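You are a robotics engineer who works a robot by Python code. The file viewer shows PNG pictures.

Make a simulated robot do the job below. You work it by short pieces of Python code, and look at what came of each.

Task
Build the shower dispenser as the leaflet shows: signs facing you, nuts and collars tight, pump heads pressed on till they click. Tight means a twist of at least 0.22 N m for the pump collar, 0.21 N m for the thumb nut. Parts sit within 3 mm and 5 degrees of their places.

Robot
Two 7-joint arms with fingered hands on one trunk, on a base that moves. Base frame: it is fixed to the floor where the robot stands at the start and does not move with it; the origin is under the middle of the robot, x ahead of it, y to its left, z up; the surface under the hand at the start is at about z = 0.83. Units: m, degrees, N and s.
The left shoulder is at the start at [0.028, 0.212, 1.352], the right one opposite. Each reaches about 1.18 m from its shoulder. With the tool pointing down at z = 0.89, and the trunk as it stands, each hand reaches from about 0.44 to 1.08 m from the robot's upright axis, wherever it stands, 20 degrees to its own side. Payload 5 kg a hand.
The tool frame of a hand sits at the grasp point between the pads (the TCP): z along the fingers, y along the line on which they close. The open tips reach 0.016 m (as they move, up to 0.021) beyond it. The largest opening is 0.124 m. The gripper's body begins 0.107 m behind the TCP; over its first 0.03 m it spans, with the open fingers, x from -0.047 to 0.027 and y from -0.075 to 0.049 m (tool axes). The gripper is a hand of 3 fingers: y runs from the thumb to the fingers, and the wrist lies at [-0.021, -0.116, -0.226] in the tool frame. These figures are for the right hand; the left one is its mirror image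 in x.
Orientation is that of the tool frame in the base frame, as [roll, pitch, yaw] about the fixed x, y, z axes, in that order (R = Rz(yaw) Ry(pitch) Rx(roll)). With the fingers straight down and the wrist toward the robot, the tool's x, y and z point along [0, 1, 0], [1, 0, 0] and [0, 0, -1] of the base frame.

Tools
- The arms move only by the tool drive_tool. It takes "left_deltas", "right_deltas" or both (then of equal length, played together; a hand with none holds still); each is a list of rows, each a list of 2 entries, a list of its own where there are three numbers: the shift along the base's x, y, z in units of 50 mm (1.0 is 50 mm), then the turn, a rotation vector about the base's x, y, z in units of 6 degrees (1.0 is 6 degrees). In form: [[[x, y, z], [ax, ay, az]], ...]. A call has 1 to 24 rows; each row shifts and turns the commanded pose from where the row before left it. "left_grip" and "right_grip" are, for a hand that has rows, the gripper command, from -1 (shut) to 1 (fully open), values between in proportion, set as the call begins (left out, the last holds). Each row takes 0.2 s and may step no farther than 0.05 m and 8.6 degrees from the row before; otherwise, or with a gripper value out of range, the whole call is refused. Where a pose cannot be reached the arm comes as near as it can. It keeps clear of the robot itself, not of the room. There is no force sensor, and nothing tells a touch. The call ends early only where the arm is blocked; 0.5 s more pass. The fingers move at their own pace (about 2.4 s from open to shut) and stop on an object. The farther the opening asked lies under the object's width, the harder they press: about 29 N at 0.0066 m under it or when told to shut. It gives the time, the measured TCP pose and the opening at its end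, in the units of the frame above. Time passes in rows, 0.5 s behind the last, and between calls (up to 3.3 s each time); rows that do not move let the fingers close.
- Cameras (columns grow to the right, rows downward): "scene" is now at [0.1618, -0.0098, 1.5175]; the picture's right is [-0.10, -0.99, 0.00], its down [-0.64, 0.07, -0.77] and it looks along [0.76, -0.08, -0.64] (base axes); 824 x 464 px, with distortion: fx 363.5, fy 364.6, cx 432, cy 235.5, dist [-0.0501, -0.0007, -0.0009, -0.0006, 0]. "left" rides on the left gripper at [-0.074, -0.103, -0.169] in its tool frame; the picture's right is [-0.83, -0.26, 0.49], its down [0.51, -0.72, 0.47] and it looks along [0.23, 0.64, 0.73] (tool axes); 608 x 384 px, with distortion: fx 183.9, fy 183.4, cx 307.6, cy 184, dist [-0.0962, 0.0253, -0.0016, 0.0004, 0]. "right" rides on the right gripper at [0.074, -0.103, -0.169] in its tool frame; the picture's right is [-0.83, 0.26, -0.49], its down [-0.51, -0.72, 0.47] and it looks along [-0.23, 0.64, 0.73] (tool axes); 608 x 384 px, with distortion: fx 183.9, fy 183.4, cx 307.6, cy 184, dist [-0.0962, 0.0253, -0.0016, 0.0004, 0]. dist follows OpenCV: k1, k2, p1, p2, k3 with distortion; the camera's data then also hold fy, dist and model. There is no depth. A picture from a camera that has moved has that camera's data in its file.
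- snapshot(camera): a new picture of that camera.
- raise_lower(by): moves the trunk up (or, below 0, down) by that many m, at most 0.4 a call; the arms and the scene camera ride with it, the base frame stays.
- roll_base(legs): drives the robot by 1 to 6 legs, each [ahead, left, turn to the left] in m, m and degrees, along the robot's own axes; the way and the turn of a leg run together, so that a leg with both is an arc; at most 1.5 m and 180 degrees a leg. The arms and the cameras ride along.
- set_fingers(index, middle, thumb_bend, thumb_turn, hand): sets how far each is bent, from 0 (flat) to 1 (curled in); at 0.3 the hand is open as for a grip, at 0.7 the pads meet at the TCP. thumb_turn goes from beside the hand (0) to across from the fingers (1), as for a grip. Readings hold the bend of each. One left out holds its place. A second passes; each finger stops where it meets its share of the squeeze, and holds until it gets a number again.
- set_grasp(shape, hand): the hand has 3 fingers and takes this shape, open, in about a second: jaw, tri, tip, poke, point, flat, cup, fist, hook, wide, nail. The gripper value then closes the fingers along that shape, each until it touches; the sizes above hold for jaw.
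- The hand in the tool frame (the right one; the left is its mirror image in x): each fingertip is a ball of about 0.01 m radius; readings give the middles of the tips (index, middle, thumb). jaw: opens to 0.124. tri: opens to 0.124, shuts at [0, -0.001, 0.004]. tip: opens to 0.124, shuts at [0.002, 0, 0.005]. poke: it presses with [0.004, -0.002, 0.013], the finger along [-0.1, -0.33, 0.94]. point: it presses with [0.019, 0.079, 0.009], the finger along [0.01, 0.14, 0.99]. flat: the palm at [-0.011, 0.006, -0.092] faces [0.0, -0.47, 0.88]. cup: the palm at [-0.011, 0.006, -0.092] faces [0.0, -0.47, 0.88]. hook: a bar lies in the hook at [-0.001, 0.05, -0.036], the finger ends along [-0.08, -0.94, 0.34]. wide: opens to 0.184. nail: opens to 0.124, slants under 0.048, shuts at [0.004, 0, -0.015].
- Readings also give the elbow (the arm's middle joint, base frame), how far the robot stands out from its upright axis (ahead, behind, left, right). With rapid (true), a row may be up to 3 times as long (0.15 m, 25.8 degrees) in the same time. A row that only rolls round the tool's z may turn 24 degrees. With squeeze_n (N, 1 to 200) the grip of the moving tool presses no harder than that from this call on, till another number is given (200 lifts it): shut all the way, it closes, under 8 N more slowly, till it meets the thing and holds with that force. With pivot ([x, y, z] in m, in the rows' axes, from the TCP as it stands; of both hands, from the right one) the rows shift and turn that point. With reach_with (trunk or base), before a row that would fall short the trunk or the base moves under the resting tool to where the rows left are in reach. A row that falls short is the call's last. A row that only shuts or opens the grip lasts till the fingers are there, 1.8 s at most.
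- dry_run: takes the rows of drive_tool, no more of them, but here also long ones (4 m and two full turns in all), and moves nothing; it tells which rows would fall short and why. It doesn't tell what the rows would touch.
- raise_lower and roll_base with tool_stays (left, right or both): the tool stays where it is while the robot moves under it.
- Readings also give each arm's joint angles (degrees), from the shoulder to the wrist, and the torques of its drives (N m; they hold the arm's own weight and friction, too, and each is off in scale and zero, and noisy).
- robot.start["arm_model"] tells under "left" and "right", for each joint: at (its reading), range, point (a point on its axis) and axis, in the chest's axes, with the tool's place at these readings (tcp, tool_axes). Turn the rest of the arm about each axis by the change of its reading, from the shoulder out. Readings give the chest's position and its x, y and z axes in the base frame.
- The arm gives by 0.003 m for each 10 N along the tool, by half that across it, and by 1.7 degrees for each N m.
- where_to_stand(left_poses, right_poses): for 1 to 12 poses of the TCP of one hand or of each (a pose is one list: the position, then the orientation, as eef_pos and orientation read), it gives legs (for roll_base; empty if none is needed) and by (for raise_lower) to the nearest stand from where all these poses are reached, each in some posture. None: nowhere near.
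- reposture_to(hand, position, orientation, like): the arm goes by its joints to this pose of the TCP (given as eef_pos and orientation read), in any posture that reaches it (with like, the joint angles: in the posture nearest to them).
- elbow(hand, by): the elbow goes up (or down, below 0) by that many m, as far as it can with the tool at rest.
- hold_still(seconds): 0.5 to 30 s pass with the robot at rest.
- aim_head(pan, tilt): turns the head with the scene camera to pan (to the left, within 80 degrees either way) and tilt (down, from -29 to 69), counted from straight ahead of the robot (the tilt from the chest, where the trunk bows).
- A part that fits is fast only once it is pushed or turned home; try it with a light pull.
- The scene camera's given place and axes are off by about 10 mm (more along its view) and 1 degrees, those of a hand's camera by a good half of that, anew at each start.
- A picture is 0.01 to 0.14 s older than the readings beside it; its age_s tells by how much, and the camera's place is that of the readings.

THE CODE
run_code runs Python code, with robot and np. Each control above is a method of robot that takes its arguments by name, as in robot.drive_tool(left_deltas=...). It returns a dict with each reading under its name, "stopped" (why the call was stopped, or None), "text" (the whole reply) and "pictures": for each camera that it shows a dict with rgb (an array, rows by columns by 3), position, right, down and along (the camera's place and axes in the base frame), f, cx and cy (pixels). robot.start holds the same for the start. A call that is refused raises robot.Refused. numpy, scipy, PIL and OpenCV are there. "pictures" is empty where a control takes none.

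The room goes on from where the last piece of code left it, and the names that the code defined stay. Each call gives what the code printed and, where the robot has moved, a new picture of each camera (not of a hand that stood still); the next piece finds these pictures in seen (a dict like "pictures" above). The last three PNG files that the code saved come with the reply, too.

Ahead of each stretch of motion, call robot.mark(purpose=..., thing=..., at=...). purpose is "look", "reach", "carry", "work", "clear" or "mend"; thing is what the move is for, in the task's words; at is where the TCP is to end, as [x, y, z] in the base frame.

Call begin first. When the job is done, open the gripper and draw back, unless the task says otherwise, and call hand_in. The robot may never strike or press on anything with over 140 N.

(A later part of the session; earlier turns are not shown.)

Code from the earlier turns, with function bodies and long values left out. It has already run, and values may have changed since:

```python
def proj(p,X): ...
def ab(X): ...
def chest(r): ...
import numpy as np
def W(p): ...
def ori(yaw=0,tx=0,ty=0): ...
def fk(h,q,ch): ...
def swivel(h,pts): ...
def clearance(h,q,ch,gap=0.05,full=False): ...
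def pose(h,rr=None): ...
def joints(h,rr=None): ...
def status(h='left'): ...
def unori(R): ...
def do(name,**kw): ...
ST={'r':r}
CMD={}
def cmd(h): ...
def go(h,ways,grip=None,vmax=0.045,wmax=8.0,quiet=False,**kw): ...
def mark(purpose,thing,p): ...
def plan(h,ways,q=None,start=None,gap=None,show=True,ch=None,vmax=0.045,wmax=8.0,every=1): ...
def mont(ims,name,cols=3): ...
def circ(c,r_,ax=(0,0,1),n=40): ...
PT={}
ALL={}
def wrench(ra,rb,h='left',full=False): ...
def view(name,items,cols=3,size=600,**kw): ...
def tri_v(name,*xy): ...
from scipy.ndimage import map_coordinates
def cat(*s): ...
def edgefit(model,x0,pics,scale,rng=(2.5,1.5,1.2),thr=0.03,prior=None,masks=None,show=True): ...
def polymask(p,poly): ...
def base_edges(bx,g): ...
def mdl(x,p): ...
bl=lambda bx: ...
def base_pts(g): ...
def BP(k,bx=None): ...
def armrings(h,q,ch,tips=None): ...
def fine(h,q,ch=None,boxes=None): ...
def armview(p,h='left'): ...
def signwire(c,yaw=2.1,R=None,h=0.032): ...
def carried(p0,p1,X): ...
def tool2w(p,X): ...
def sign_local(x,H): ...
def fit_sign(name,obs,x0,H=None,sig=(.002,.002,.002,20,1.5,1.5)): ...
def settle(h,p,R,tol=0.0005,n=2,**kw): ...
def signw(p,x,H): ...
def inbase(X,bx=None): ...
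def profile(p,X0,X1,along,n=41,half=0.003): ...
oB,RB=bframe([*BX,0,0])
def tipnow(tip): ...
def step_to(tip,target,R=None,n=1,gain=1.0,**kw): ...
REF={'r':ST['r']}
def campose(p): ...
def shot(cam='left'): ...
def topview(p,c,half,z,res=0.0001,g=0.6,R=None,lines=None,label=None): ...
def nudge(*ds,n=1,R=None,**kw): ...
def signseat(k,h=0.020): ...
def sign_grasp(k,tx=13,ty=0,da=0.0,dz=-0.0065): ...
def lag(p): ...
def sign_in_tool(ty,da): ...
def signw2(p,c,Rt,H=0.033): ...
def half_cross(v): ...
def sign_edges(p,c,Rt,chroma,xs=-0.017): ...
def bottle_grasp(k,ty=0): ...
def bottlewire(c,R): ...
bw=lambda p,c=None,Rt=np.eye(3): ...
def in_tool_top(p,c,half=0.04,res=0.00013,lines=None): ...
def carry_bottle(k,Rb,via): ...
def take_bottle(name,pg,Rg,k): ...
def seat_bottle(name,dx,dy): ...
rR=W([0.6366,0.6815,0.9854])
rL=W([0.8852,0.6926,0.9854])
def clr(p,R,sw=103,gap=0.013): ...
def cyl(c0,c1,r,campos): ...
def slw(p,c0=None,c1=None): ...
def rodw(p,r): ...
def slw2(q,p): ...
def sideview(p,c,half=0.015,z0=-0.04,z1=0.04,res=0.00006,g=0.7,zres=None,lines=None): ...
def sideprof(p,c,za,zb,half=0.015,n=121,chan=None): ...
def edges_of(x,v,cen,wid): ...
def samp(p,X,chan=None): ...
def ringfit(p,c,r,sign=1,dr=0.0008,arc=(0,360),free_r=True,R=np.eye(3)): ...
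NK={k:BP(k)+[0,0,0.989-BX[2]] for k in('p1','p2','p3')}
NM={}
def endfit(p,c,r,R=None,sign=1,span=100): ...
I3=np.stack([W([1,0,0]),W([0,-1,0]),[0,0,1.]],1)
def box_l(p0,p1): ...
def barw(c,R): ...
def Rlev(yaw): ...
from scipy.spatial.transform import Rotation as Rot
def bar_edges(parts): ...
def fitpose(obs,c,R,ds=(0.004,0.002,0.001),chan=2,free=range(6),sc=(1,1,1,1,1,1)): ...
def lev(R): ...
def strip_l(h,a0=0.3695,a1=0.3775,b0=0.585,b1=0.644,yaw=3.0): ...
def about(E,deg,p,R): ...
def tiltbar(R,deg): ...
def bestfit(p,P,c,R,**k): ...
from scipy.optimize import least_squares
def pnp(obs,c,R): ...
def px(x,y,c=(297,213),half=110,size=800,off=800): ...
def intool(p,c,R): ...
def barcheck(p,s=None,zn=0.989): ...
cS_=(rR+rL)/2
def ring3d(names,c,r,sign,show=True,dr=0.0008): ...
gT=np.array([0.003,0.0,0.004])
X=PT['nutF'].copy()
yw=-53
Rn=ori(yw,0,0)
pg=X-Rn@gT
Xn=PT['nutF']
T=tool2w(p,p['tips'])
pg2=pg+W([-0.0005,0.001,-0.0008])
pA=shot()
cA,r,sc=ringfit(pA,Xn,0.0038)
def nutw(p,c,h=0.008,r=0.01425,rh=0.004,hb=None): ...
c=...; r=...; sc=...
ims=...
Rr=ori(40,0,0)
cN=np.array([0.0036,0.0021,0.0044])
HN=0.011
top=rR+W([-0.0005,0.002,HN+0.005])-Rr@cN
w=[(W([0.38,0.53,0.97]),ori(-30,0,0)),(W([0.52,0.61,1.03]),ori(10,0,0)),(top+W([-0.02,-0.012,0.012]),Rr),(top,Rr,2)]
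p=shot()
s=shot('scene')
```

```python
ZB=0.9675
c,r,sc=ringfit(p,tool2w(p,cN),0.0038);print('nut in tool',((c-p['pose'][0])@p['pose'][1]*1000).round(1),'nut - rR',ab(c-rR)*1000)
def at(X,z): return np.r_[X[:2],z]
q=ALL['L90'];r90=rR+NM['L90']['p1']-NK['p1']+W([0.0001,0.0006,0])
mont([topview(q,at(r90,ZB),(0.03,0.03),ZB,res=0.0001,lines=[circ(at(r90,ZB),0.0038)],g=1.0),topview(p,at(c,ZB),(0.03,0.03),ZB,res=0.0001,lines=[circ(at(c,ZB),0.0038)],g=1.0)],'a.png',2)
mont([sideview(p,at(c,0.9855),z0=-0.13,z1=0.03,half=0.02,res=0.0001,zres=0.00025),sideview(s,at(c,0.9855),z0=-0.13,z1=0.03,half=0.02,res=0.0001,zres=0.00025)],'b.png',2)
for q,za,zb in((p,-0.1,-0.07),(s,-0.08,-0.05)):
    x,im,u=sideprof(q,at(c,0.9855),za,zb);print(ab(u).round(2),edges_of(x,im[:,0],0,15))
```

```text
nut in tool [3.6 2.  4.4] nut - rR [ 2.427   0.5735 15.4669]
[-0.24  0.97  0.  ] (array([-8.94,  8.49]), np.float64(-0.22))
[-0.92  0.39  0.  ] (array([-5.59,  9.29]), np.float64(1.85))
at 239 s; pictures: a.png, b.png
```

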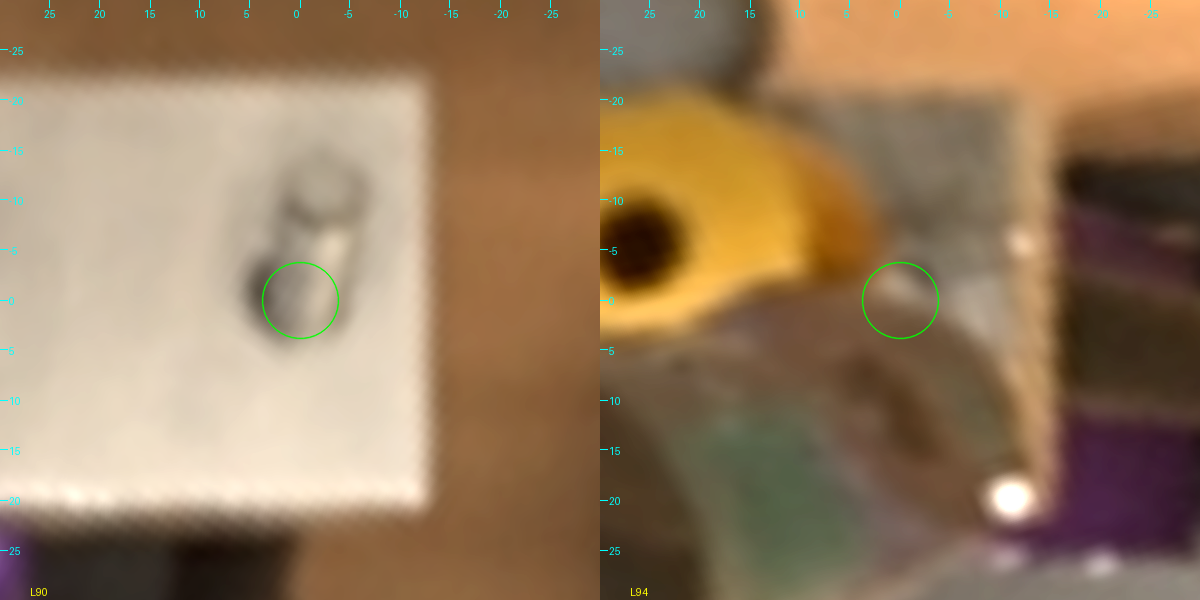

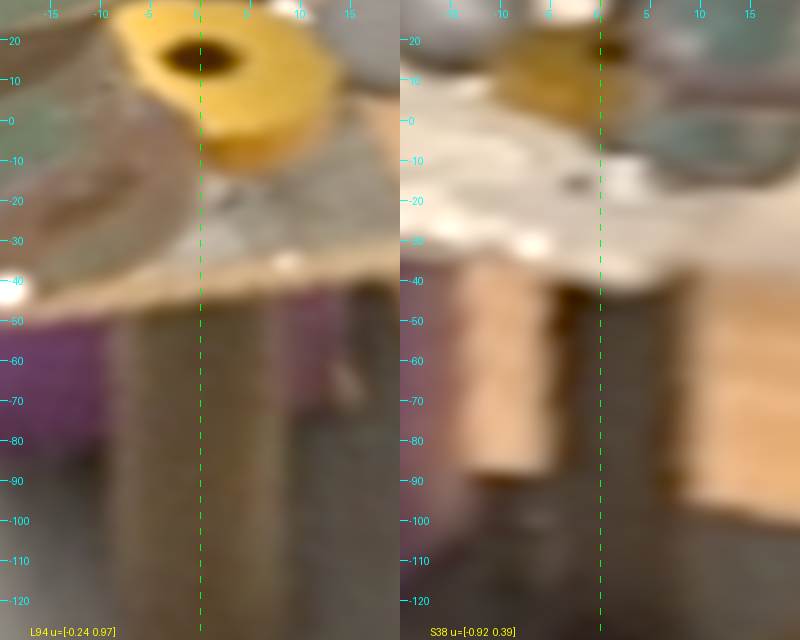

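```python
nudge((0,0,-4,1),(0,0,-3,1))
for i in range(3):
    F=wrench(REF['r'],ST['r'])
    if F[2]<-2.8: break
    nudge((0,0,-2,1))
p=shot();s=shot('scene');print(lag(p),p['tips'])
c,r,sc=ringfit(p,tool2w(p,cN),0.0038);print('nut in tool',((c-p['pose'][0])@p['pose'][1]*1000).round(1),'nut - rR',ab(c-rR)*1000,sc)
view('a',[(p,tool2w(p,cN),30,dict(norm=True,lines=nutw(p,cN))),(p,tool2w(p,cN),30,dict(norm=True)),(s,tool2w(p,cN),20,dict(norm=True))],3,620)
```

```text
t 239.9 off cmd mm [ 0.9  0.9 -0.3] F [-1.1 -2.  -1.5] gap 0.0177 tq [0.85, -0.87, -0.57, 0.26]
  t 240.5 off cmd mm [1.6 1.8 0.6] F [-0.8 -2.5 -1.3] gap 0.0174 tq [0.98, -0.81, -0.74, 0.31]
  t 241.0 off cmd mm [ 1.1  0.6 -0.7] F [-0.9 -2.6  0.3] gap 0.0174 tq [1.02, -0.93, -0.75, 0.37]
  t 241.6 off cmd mm [1.3 0.7 0.8] F [-1.7 -3.  -0.6] gap 0.0176 tq [1.41, -0.66, -0.62, 0.35]
[ 2.3 -0.4  0.2] [[-0.0094  0.0183  0.0049]
 [ 0.0159  0.0178  0.0044]
 [ 0.0003 -0.0209  0.0026]]
nut in tool [4.7 3.4 4.4] nut - rR [3.513  1.8533 3.25  ] 1.0107335493342715
at 242 s; pictures: scene, left, a.png
```

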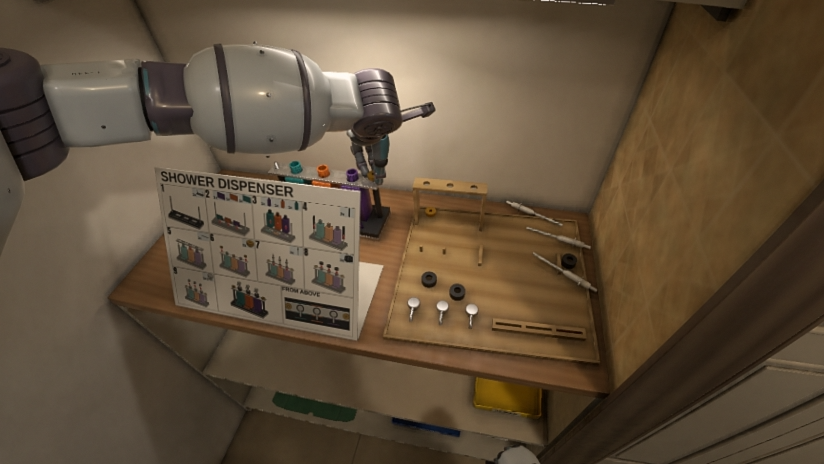

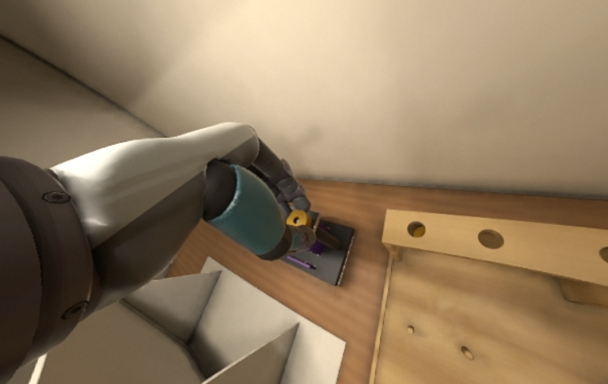

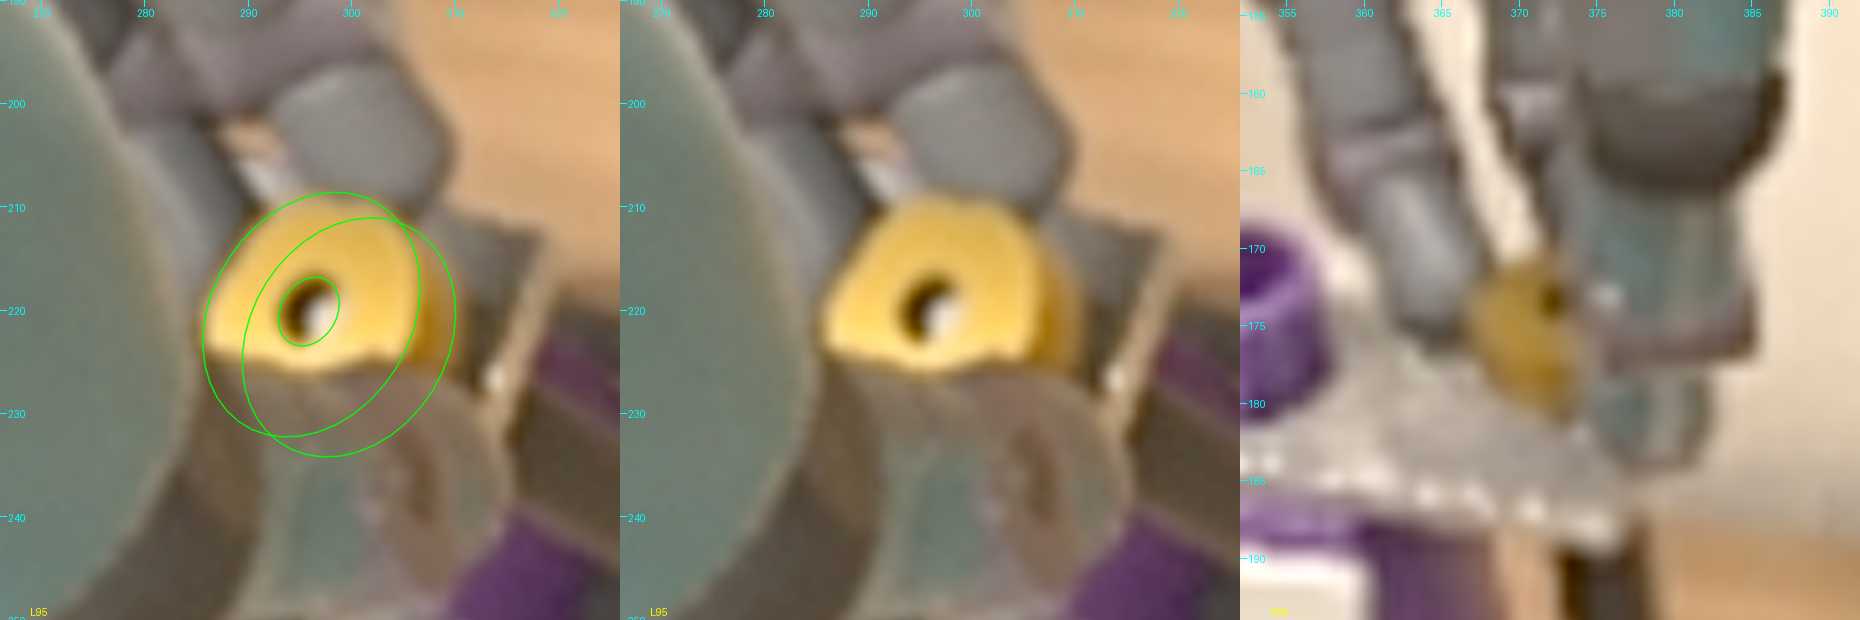

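```python
for i in range(3):
    nudge((0.2 if i==0 else 0,-0.6 if i==0 else 0,-3,1))
    F=wrench(REF['r'],ST['r'])
    if F[2]<-2.8: break
p=shot();s=shot('scene');print(lag(p),p['tips'],ab(tool2w(p,cN)))
view('a',[(p,tool2w(p,cN),30,dict(norm=True,lines=nutw(p,cN))),(p,tool2w(p,cN),30,dict(norm=True)),(s,tool2w(p,cN),20,dict(norm=True))],3,620)
```

```text
t 242.3 off cmd mm [0.1 1.1 2.2] F [-1.3 -2.4 -5.7] gap 0.0193 tq [0.96, -0.24, -0.54, 0.21]
[ 2.3 -0.5  3.2] [[-0.0079  0.0172  0.0052]
 [ 0.0153  0.0174  0.0041]
 [-0.0011 -0.0215  0.0031]] [0.6385 0.6836 0.9886]
at 242 s; pictures: scene, a.png
```

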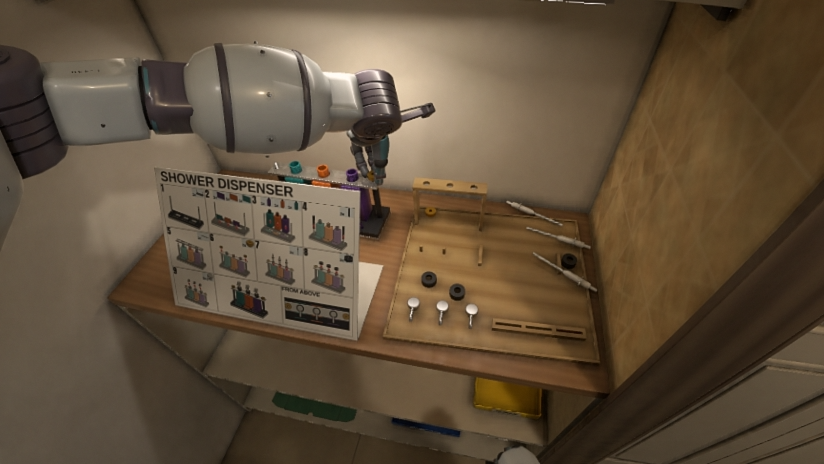

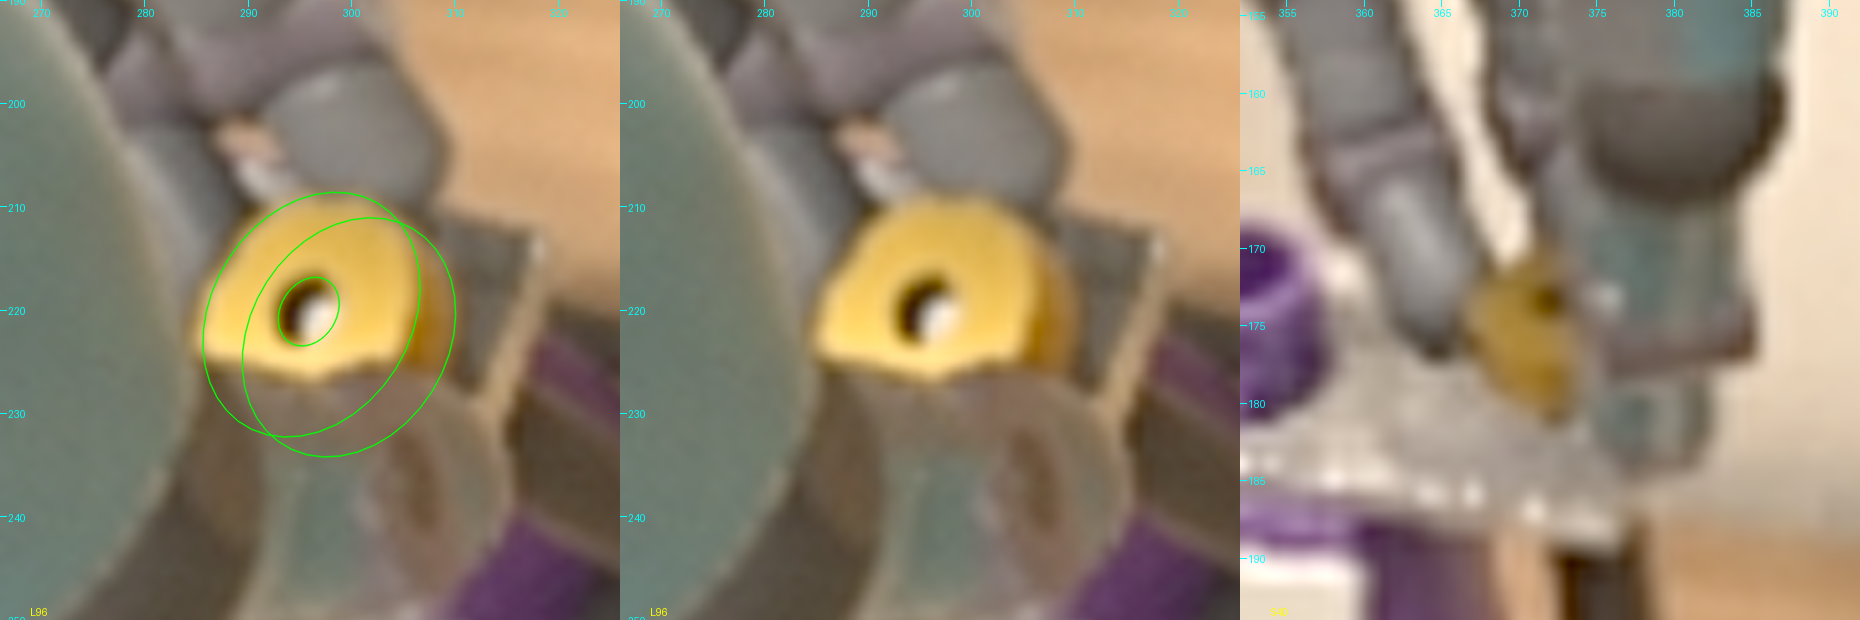

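```python
pc,Rc=cmd('left');AX=pc+Rc@cN;print(ab(AX))
def arc(A,c,y0,y1,dz=0,step=8.4):
    n=int(np.ceil(abs(y1-y0)/step));w=[]
    for k in range(1,n+1):
        R=ori(y0+(y1-y0)*k/n,0,0);w.append((A+[0,0,dz*k/n]-R@c,R,1))
    return w
w=arc(AX,cN,40,-60,-0.0005)
q=plan('left',w,gap=0.02,every=4,wmax=8.5)
mark('work','thumb nut',w[-1][0])
go('left',w,wmax=8.5)
p=shot();s=shot('scene');print(lag(p),p['tips'],ab(tool2w(p,cN)))
view('a',[(p,tool2w(p,cN),60,dict(norm=True,lines=nutw(p,cN)+barw(at(cS_,ZB),RB))),(p,tool2w(p,cN),30,dict(norm=True)),(s,tool2w(p,cN),20,dict(norm=True))],3,620)
```

```text
[0.6363 0.6841 0.9854]
0 [0.632 0.684 0.99 ] elb [0.9  0.28 1.35] sw 103 lim j3 39 (0.059, 'upshelf', 'fore') self 0.33
4 [0.633 0.682 0.99 ] elb [0.93 0.25 1.35] sw 104 lim j3 37 (0.069, 'upshelf', 'fore') self 0.34
8 [0.635 0.68  0.989] elb [0.94 0.24 1.36] sw 105 lim j3 36 (0.056, 'upshelf', 'fore') self 0.34
11 [0.636 0.68  0.989] elb [0.93 0.25 1.32] sw 99 lim j3 47 (0.047, 'upshelf', 'fore') self 0.34
rows 12 worst (0.047, 'upshelf', 'fore') joint margin 35 q end [  99.   48. -100.   81.  114.  -46.  -43.]
t 245.1 stop None | left tcp [0.6357 0.6784 0.9913] ori [-59.8  -0.4  -0.2] gap 0.0202 sw 98 q [ 99.   48.5 -99.7  81.6 113.6 -45.8 -42.4] tq [39.62, 2.1, 19.33, -1.9, -0.34, 0.21, 0.11] (0.048, 'upshelf', 'fore')
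   err mm [-0.6 -1.5  2. ] deg [-0.37 -0.25  0.2 ]
[-2.7 -3.   1.6] [[-0.0077  0.0186  0.0051]
 [ 0.0153  0.0174  0.0041]
 [ 0.0002 -0.0211  0.0031]] [0.6335 0.6811 0.9865]
at 245 s; pictures: scene, left, a.png
```

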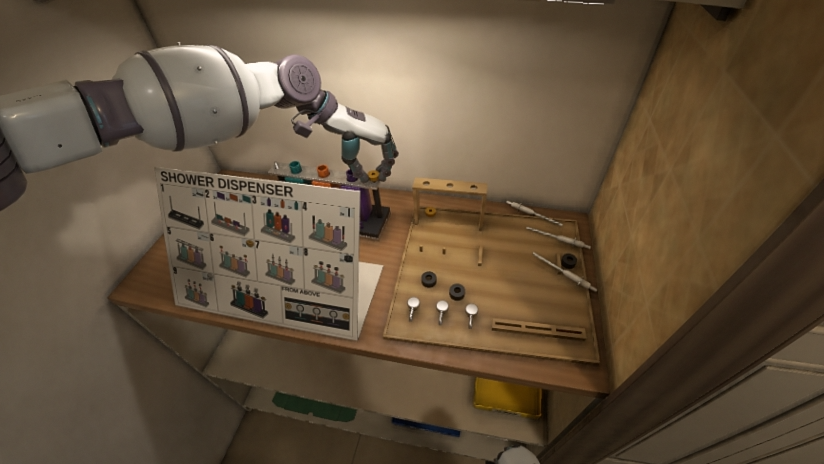

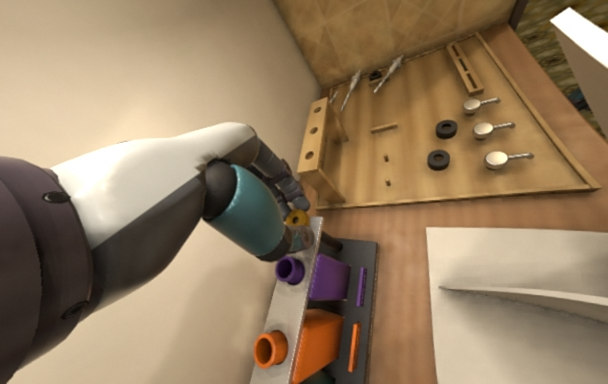

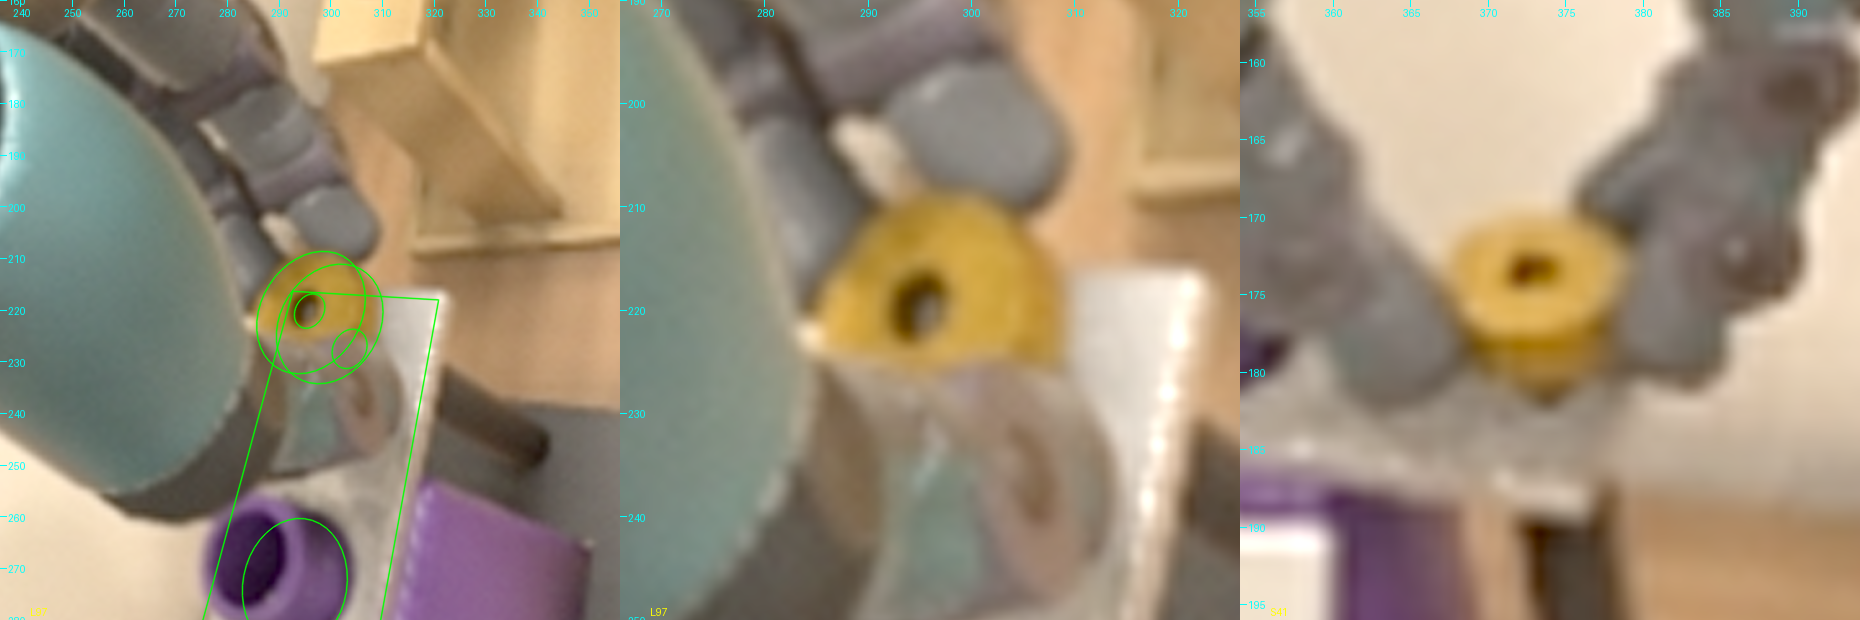

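```python
def blob(q,X,rad=2.6,chan=0):
    u=np.ravel(proj(q,X));im=q['rgb'][...,chan].astype(float)
    for it in range(4):
        yy,xx=np.mgrid[int(u[1])-5:int(u[1])+7,int(u[0])-5:int(u[0])+7];v=im[yy,xx];d=np.hypot(xx-u[0],(yy-u[1])*1.4)
        m=np.clip(rad+0.5-d,0,1);w=np.clip(np.percentile(v[m>0],80)-v,0,None)**2*m;u=np.array([(xx*w).sum(),(yy*w).sum()])/w.sum()
    return u
def stroke(A,c,y0,y1,push,openg,sq,lift=0,step=8.4,back=16):
    "open, turn back to y0, shut, turn to y1"
    pc,Rc=cmd('left');ya=unori(Rc)[0];Ac=pc+Rc@c
    w=[(pc,Rc,1)]+[(pp+(A-Ac)*(k+1)/len(a_),R,1) for a_ in [arc(Ac,c,ya,y0,0,back)] for k,(pp,R,_) in enumerate(a_)]
    go('left',w,grip=openg,wmax=back+1,quiet=True,rapid=True);assert not ST['r']['stopped']
    REF['r']=ST['r'];pc,Rc=cmd('left')
    go('left',[(pc,Rc,2)]+arc(A,c,y0,y1,-push,step),grip=-1,squeeze_n=sq,wmax=step+0.2,quiet=True,**(dict(rapid=True) if step>8.5 else {}));assert not ST['r']['stopped']
    p=shot();s=shot('scene');r=ST['r']
    print('t %.0f'%r['clock'],'lag',lag(p),'ori',np.round(unori(pose('left')[1]),1),'gap',r['left_finger_gap'],'tips',(p['tips'][:,:2]*1000).round(1).tolist(),'q',np.round(r['left_joint angles']),'tq',r['left_joint torques'][3:])
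    return p,s
print(blob(s,rR+[0,0,0.0045]))
A=AX+W([0.0003,0.0005,0]);A[2]=0.9855
its=[]
for i in range(3):
    p,s=stroke(A,cN,40,-60,0.002,-0.47,12);print(blob(s,rR+[0,0,0.004]))
    its+=[(p,tool2w(p,cN),25,dict(norm=True)),(s,rR,16,dict(norm=True))]
view('a',its[0::2]+its[1::2],3,550)
```

```text
[372.7334 173.4205]
t 252 lag [-1.9 -2.3  2.5] ori [-59.9  -0.3   0.1] gap 0.017 tips [[-9.5, 17.2], [15.8, 17.1], [-0.2, -21.1]] q [ 98.  48. -98.  81. 113. -47. -42.] tq [-1.29, -0.24, 0.08, 0.06]
[372.492  173.4285]
t 259 lag [-3.  -4.4  1.7] ori [-59.8  -0.4  -0. ] gap 0.0204 tips [[-8.5, 18.8], [15.0, 20.3], [-1.6, -19.4]] q [ 95.  49. -94.  82. 110. -48. -41.] tq [-2.77, -0.77, 0.71, -0.01]
[372.6407 173.5109]
t 266 lag [-2.1 -2.3  1.1] ori [-59.8  -0.4  -0.1] gap 0.0186 tips [[-8.7, 18.2], [16.5, 16.9], [-0.5, -21.0]] q [ 93.  49. -91.  81. 108. -50. -41.] tq [-1.08, -0.57, 0.35, 0.21]
[372.6351 173.521 ]
at 266 s; pictures: scene, a.png
```

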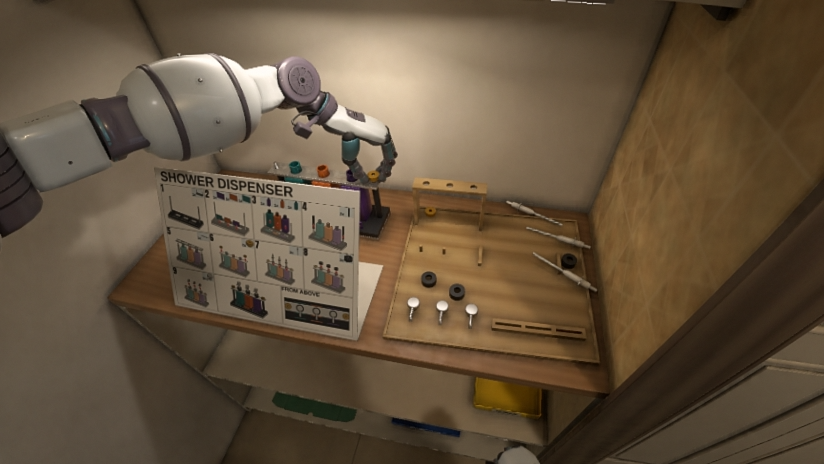

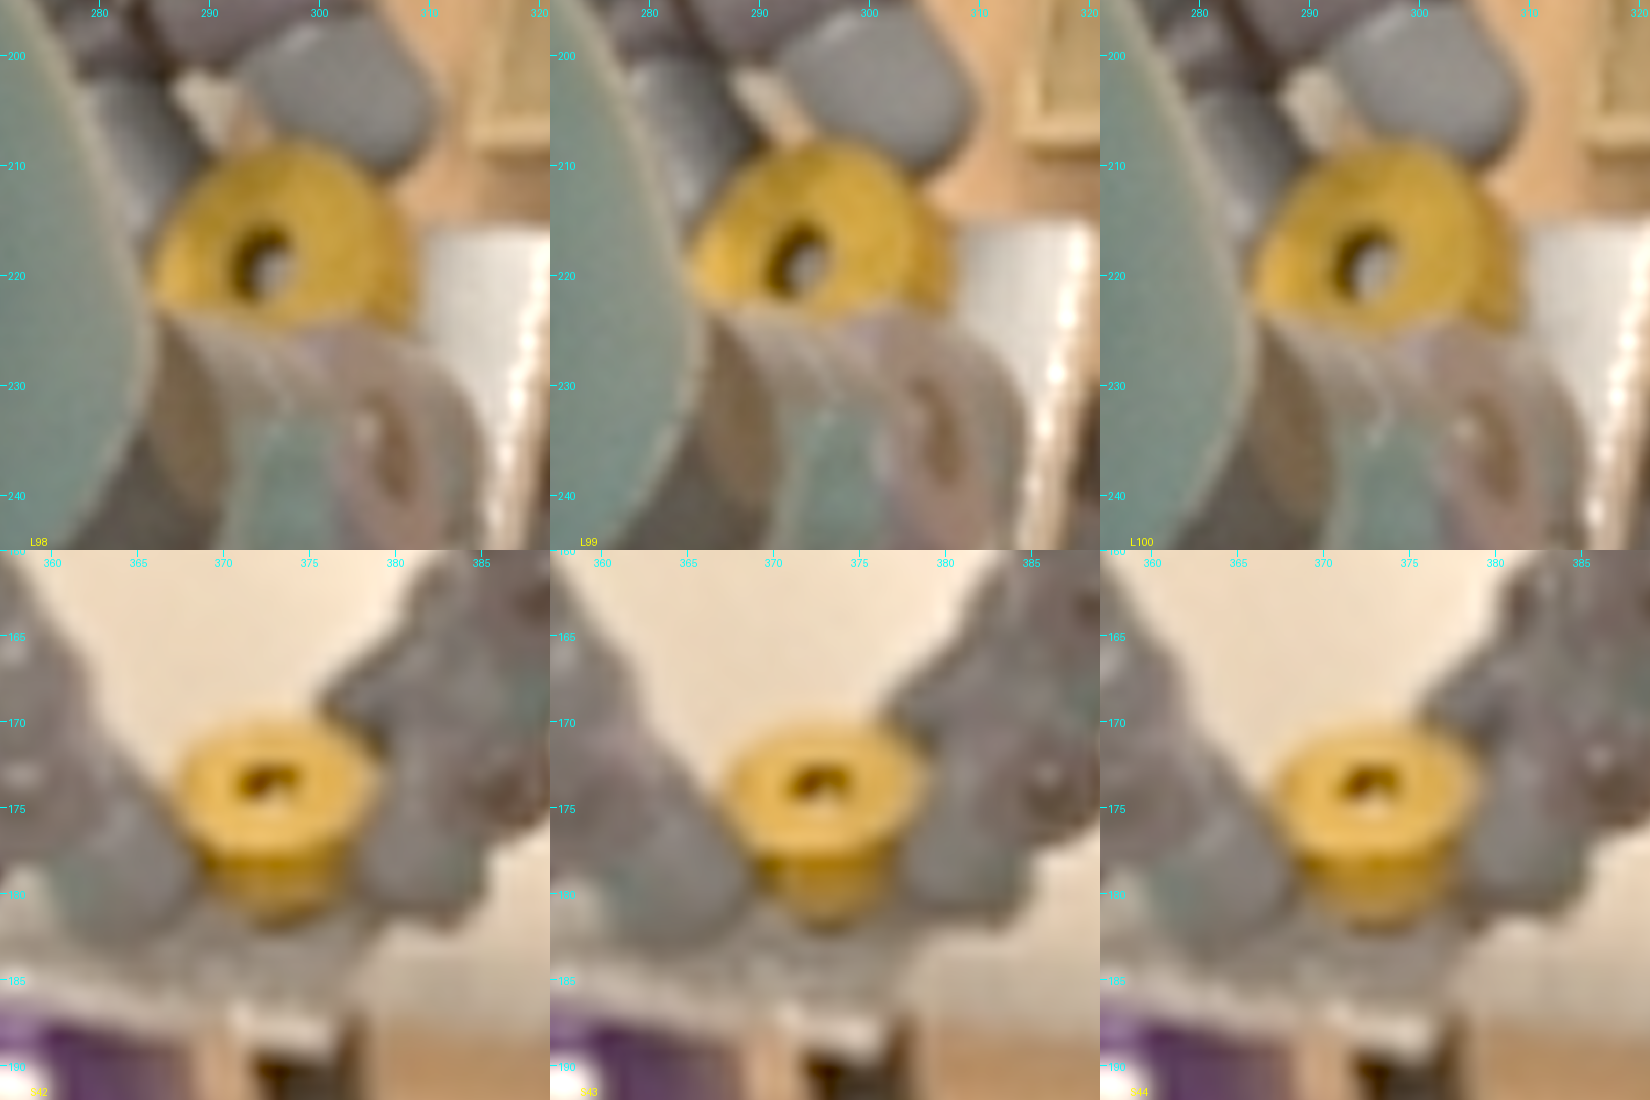

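```python
def yel(q): 
    im=q['rgb'].astype(float);return (im[...,0]-im[...,2])/(im[...,0]+im[...,2]+10)
def shift_of(f0,f1,x0,x1,y0,y1,only_y=False):
    yy,xx=np.mgrid[y0:y1:0.5,x0:x1:0.5];a=map_coordinates(f0,[yy,xx],order=3)
    def f(d):
        b=map_coordinates(f1,[yy+d[1],xx+d[0]*(not only_y)],order=3);return ((b-b.mean())/b.std()-(a-a.mean())/a.std()).ravel()
    return least_squares(f,[0.01,0.01],diff_step=None).x
g=lambda q:q['rgb'].astype(float).mean(2)
for n in ('S41','S42','S43','S44'):
    a,b=ALL['S41'],ALL[n];sl=np.s_[150:230,330:410]
    ref=shift_of(g(a)[sl],g(b)[sl],40,52,36,45)
    print(n,'far edge',shift_of(yel(a)[sl],yel(b)[sl],39,45,17,22.5,True)[1].round(2),'near edge',shift_of(g(a)[sl],g(b)[sl],40.5,46,25.5,29.5,True)[1].round(2),'bar corner',ref.round(2))
print('px per mm',np.ravel(proj(s,rR-[0,0,0.001]))-np.ravel(proj(s,rR)))
status('left')
ims=[]
for n in ('L97','L98','L99','L100'):
    q=ALL[n];ims.append(in_tool_top(q,cN-[0,0,0.002],half=0.02,res=0.0001))
mont(ims,'a.png',4)
mont([sideview(ALL[n],rR,z0=-0.045,z1=0.02,half=0.025,res=0.00012,zres=0.00012) for n in ('S36','S41','S44')],'b.png',3)
```

```text
S41 far edge 0.0 near edge 0.0 bar corner [-0. -0.]
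S42 far edge -0.04 near edge 0.04 bar corner [-0.12 -0.  ]
S43 far edge 0.08 near edge 0.09 bar corner [-0.15  0.05]
S44 far edge 0.13 near edge 0.22 bar corner [-0.13  0.04]
px per mm [0.0575 0.3492]
t 266.2 stop None | left tcp [0.6349 0.6793 0.989 ] ori [-59.8  -0.4  -0.1] gap 0.0186 sw 92 q [ 93.1  48.8 -90.7  81.3 108.2 -49.5 -40.8] tq [40.59, 4.62, 20.04, -1.08, -0.57, 0.35, 0.21] (0.059, 'upshelf', 'fore')
at 266 s; pictures: a.png, b.png
```

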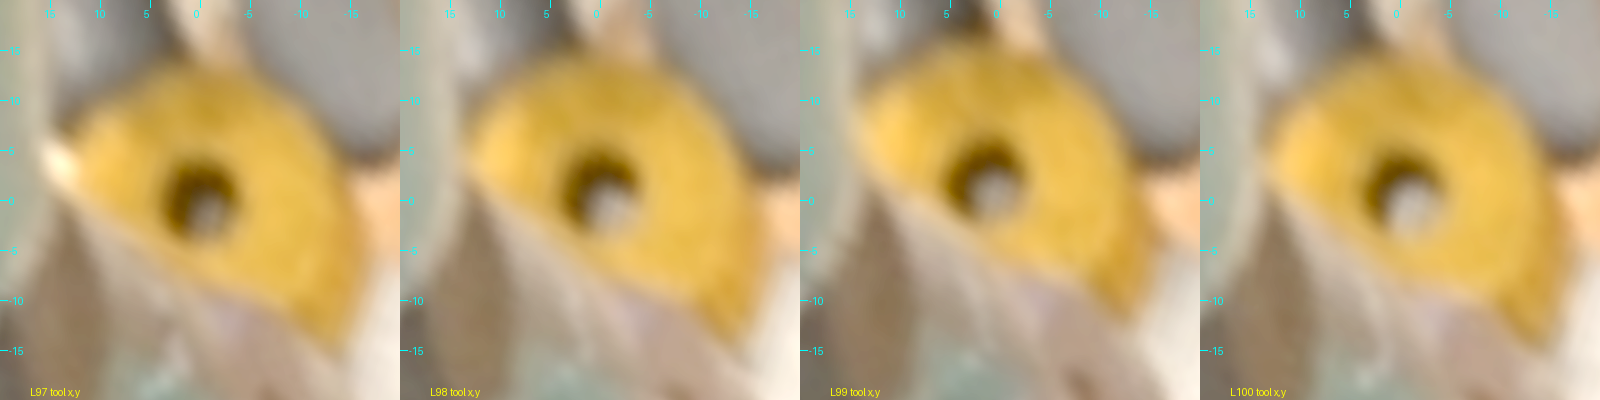

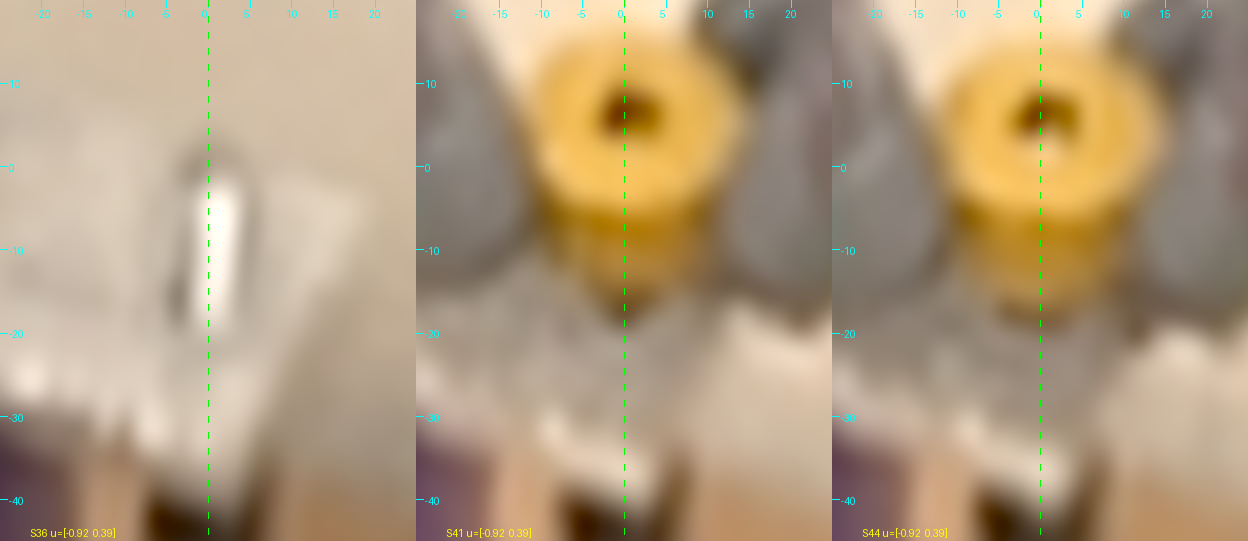

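```python
REF['r']=ST['r'];r0=ST['r']
nudge((0,0,6,2))
p=shot();s=shot('scene');print(lag(p),p['tips'])
def nutz(b,a=None):
    a=a or ALL['S41'];sl=np.s_[150:230,330:410];ref=shift_of(g(a)[sl],g(b)[sl],40,52,36,45)
    e1=shift_of(yel(a)[sl],yel(b)[sl],39,45,17,22.5,True)[1];e2=shift_of(g(a)[sl],g(b)[sl],40.5,46,25.5,29.5,True)[1]
    return np.round([e1,e2,*ref],2),round(((e1+e2)/2-ref[1])/0.35,2)
print(nutz(s))
view('a',[(p,tool2w(p,cN),25,dict(norm=True)),(s,rR,16,dict(norm=True))],2,600)
```

```text
t 266.9 off cmd mm [-1.3  1.1 -3.7] F [ 2.5 -1.5  8.8] gap 0.0186 tq [-1.21, -0.21, 0.5, 0.24]
[-1.7 -2.6 -3.4] [[-0.0096  0.0182  0.0047]
 [ 0.0165  0.0169  0.0045]
 [-0.0005 -0.021   0.0031]]
(array([ 0.14,  0.22, -0.28,  0.05]), np.float64(0.36))
at 267 s; pictures: scene, a.png
```

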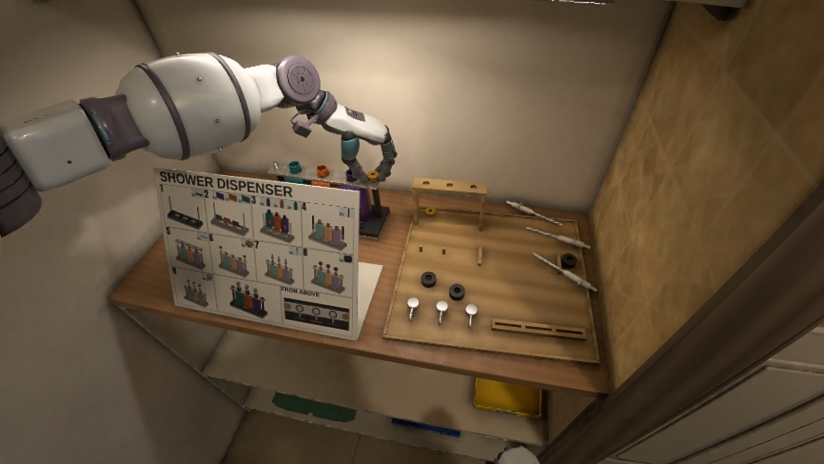

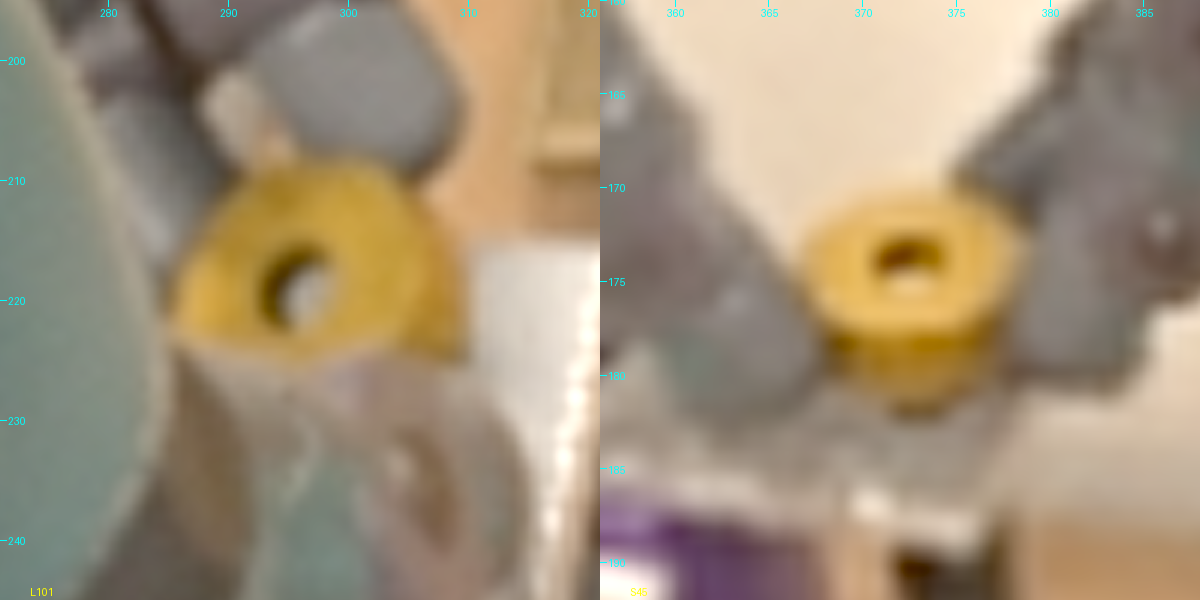

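```python
print(type(CMD['left']))
def roll(c,y1,step,pre=(),post=(),**kw):
    "rows that only roll about the upright through tool point c; pre/post: shifts in m"
    pc,Rc=cmd('left');y0=unori(Rc)[0];n=max(1,int(np.ceil(abs(y1-y0)/step-1e-6)));d=(y1-y0)/n;piv=Rc@c
    rows=[[(np.array(s_)/0.05).tolist(),[0,0,0]] for s_ in pre]+[[[0,0,0],[0,0,d/6]]]*n+[[(np.array(s_)/0.05).tolist(),[0,0,0]] for s_ in post]
    r=do('drive_tool',left_deltas=rows,pivot=piv.tolist(),**kw);assert not r['stopped'],r['stopped']
    A=pc+piv+sum([np.array(s_) for s_ in list(pre)+list(post)],np.zeros(3));R=Rot.from_rotvec([0,0,np.radians(y1-y0)]).as_matrix()@Rc
    CMD['left']=type(CMD['left'])((A-R@c,R));return r
Z3=np.zeros(3)
def stroke(A,c,y0,y1,push,openg,sq,step=12,back=19,quiet=False):
    pc,Rc=cmd('left');d=A-(pc+Rc@c)
    roll(c,y0,back,pre=[d*0.5,d*0.5],left_grip=openg);REF['r']=ST['r']
    roll(c,y1,step,pre=[Z3,Z3,np.array([0,0,-push])],left_grip=-1,squeeze_n=sq)
    p=shot();s=shot('scene');r=ST['r'];pts=fk('left',joints('left'),chest(r))[0]
    if not quiet:print('t %.0f'%r['clock'],'lag',lag(p),'ori',np.round(unori(pose('left')[1]),1),'gap',r['left_finger_gap'],'tips',(p['tips'][:,:2]*1000).round(1).ravel().tolist(),'sw %.0f'%swivel('left',pts),clearance('left',joints('left'),chest(r),0.03),'tq',r['left_joint torques'][4:])
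    return p,s
A=AX+W([0.0,0.0005,0]);A[2]=0.9855
its=[]
for i in range(3):
    p,s=stroke(A,cN,42,-66,0.001,-0.39,12);print(nutz(s))
    its+=[(p,tool2w(p,cN),25,dict(norm=True)),(s,rR,16,dict(norm=True))]
view('a',its[0::2]+its[1::2],3,550)
```

```text
<class 'tuple'>
t 273 lag [-3.2 -3.2  1. ] ori [-65.8  -0.6  -0.2] gap 0.0193 tips [-9.9, 16.4, 15.6, 17.9, -1.4, -21.1] sw 86 (0.057, 'leaflet', 'fore') tq [0.0, 0.35, 0.2]
(array([ 0.23,  0.31, -0.02, -0.01]), np.float64(0.79))
t 280 lag [-3.4 -4.8  0.2] ori [-65.8  -0.5  -0.2] gap 0.0166 tips [-8.6, 16.3, 16.2, 18.7, -0.9, -20.0] sw 81 (0.047, 'leaflet', 'fore') tq [-0.49, 0.92, 0.07]
(array([ 0.54,  0.59, -0.02,  0.04]), np.float64(1.5))
t 287 lag [-2.8 -3.3 -0. ] ori [-65.8  -0.7  -0.1] gap 0.0173 tips [-8.6, 17.6, 16.3, 18.2, -2.3, -20.1] sw 74 (0.036, 'leaflet', 'fore') tq [0.03, 0.12, 0.21]
(array([ 0.45,  0.67, -0.12, -0.09]), np.float64(1.85))
at 287 s; pictures: scene, left, a.png
```

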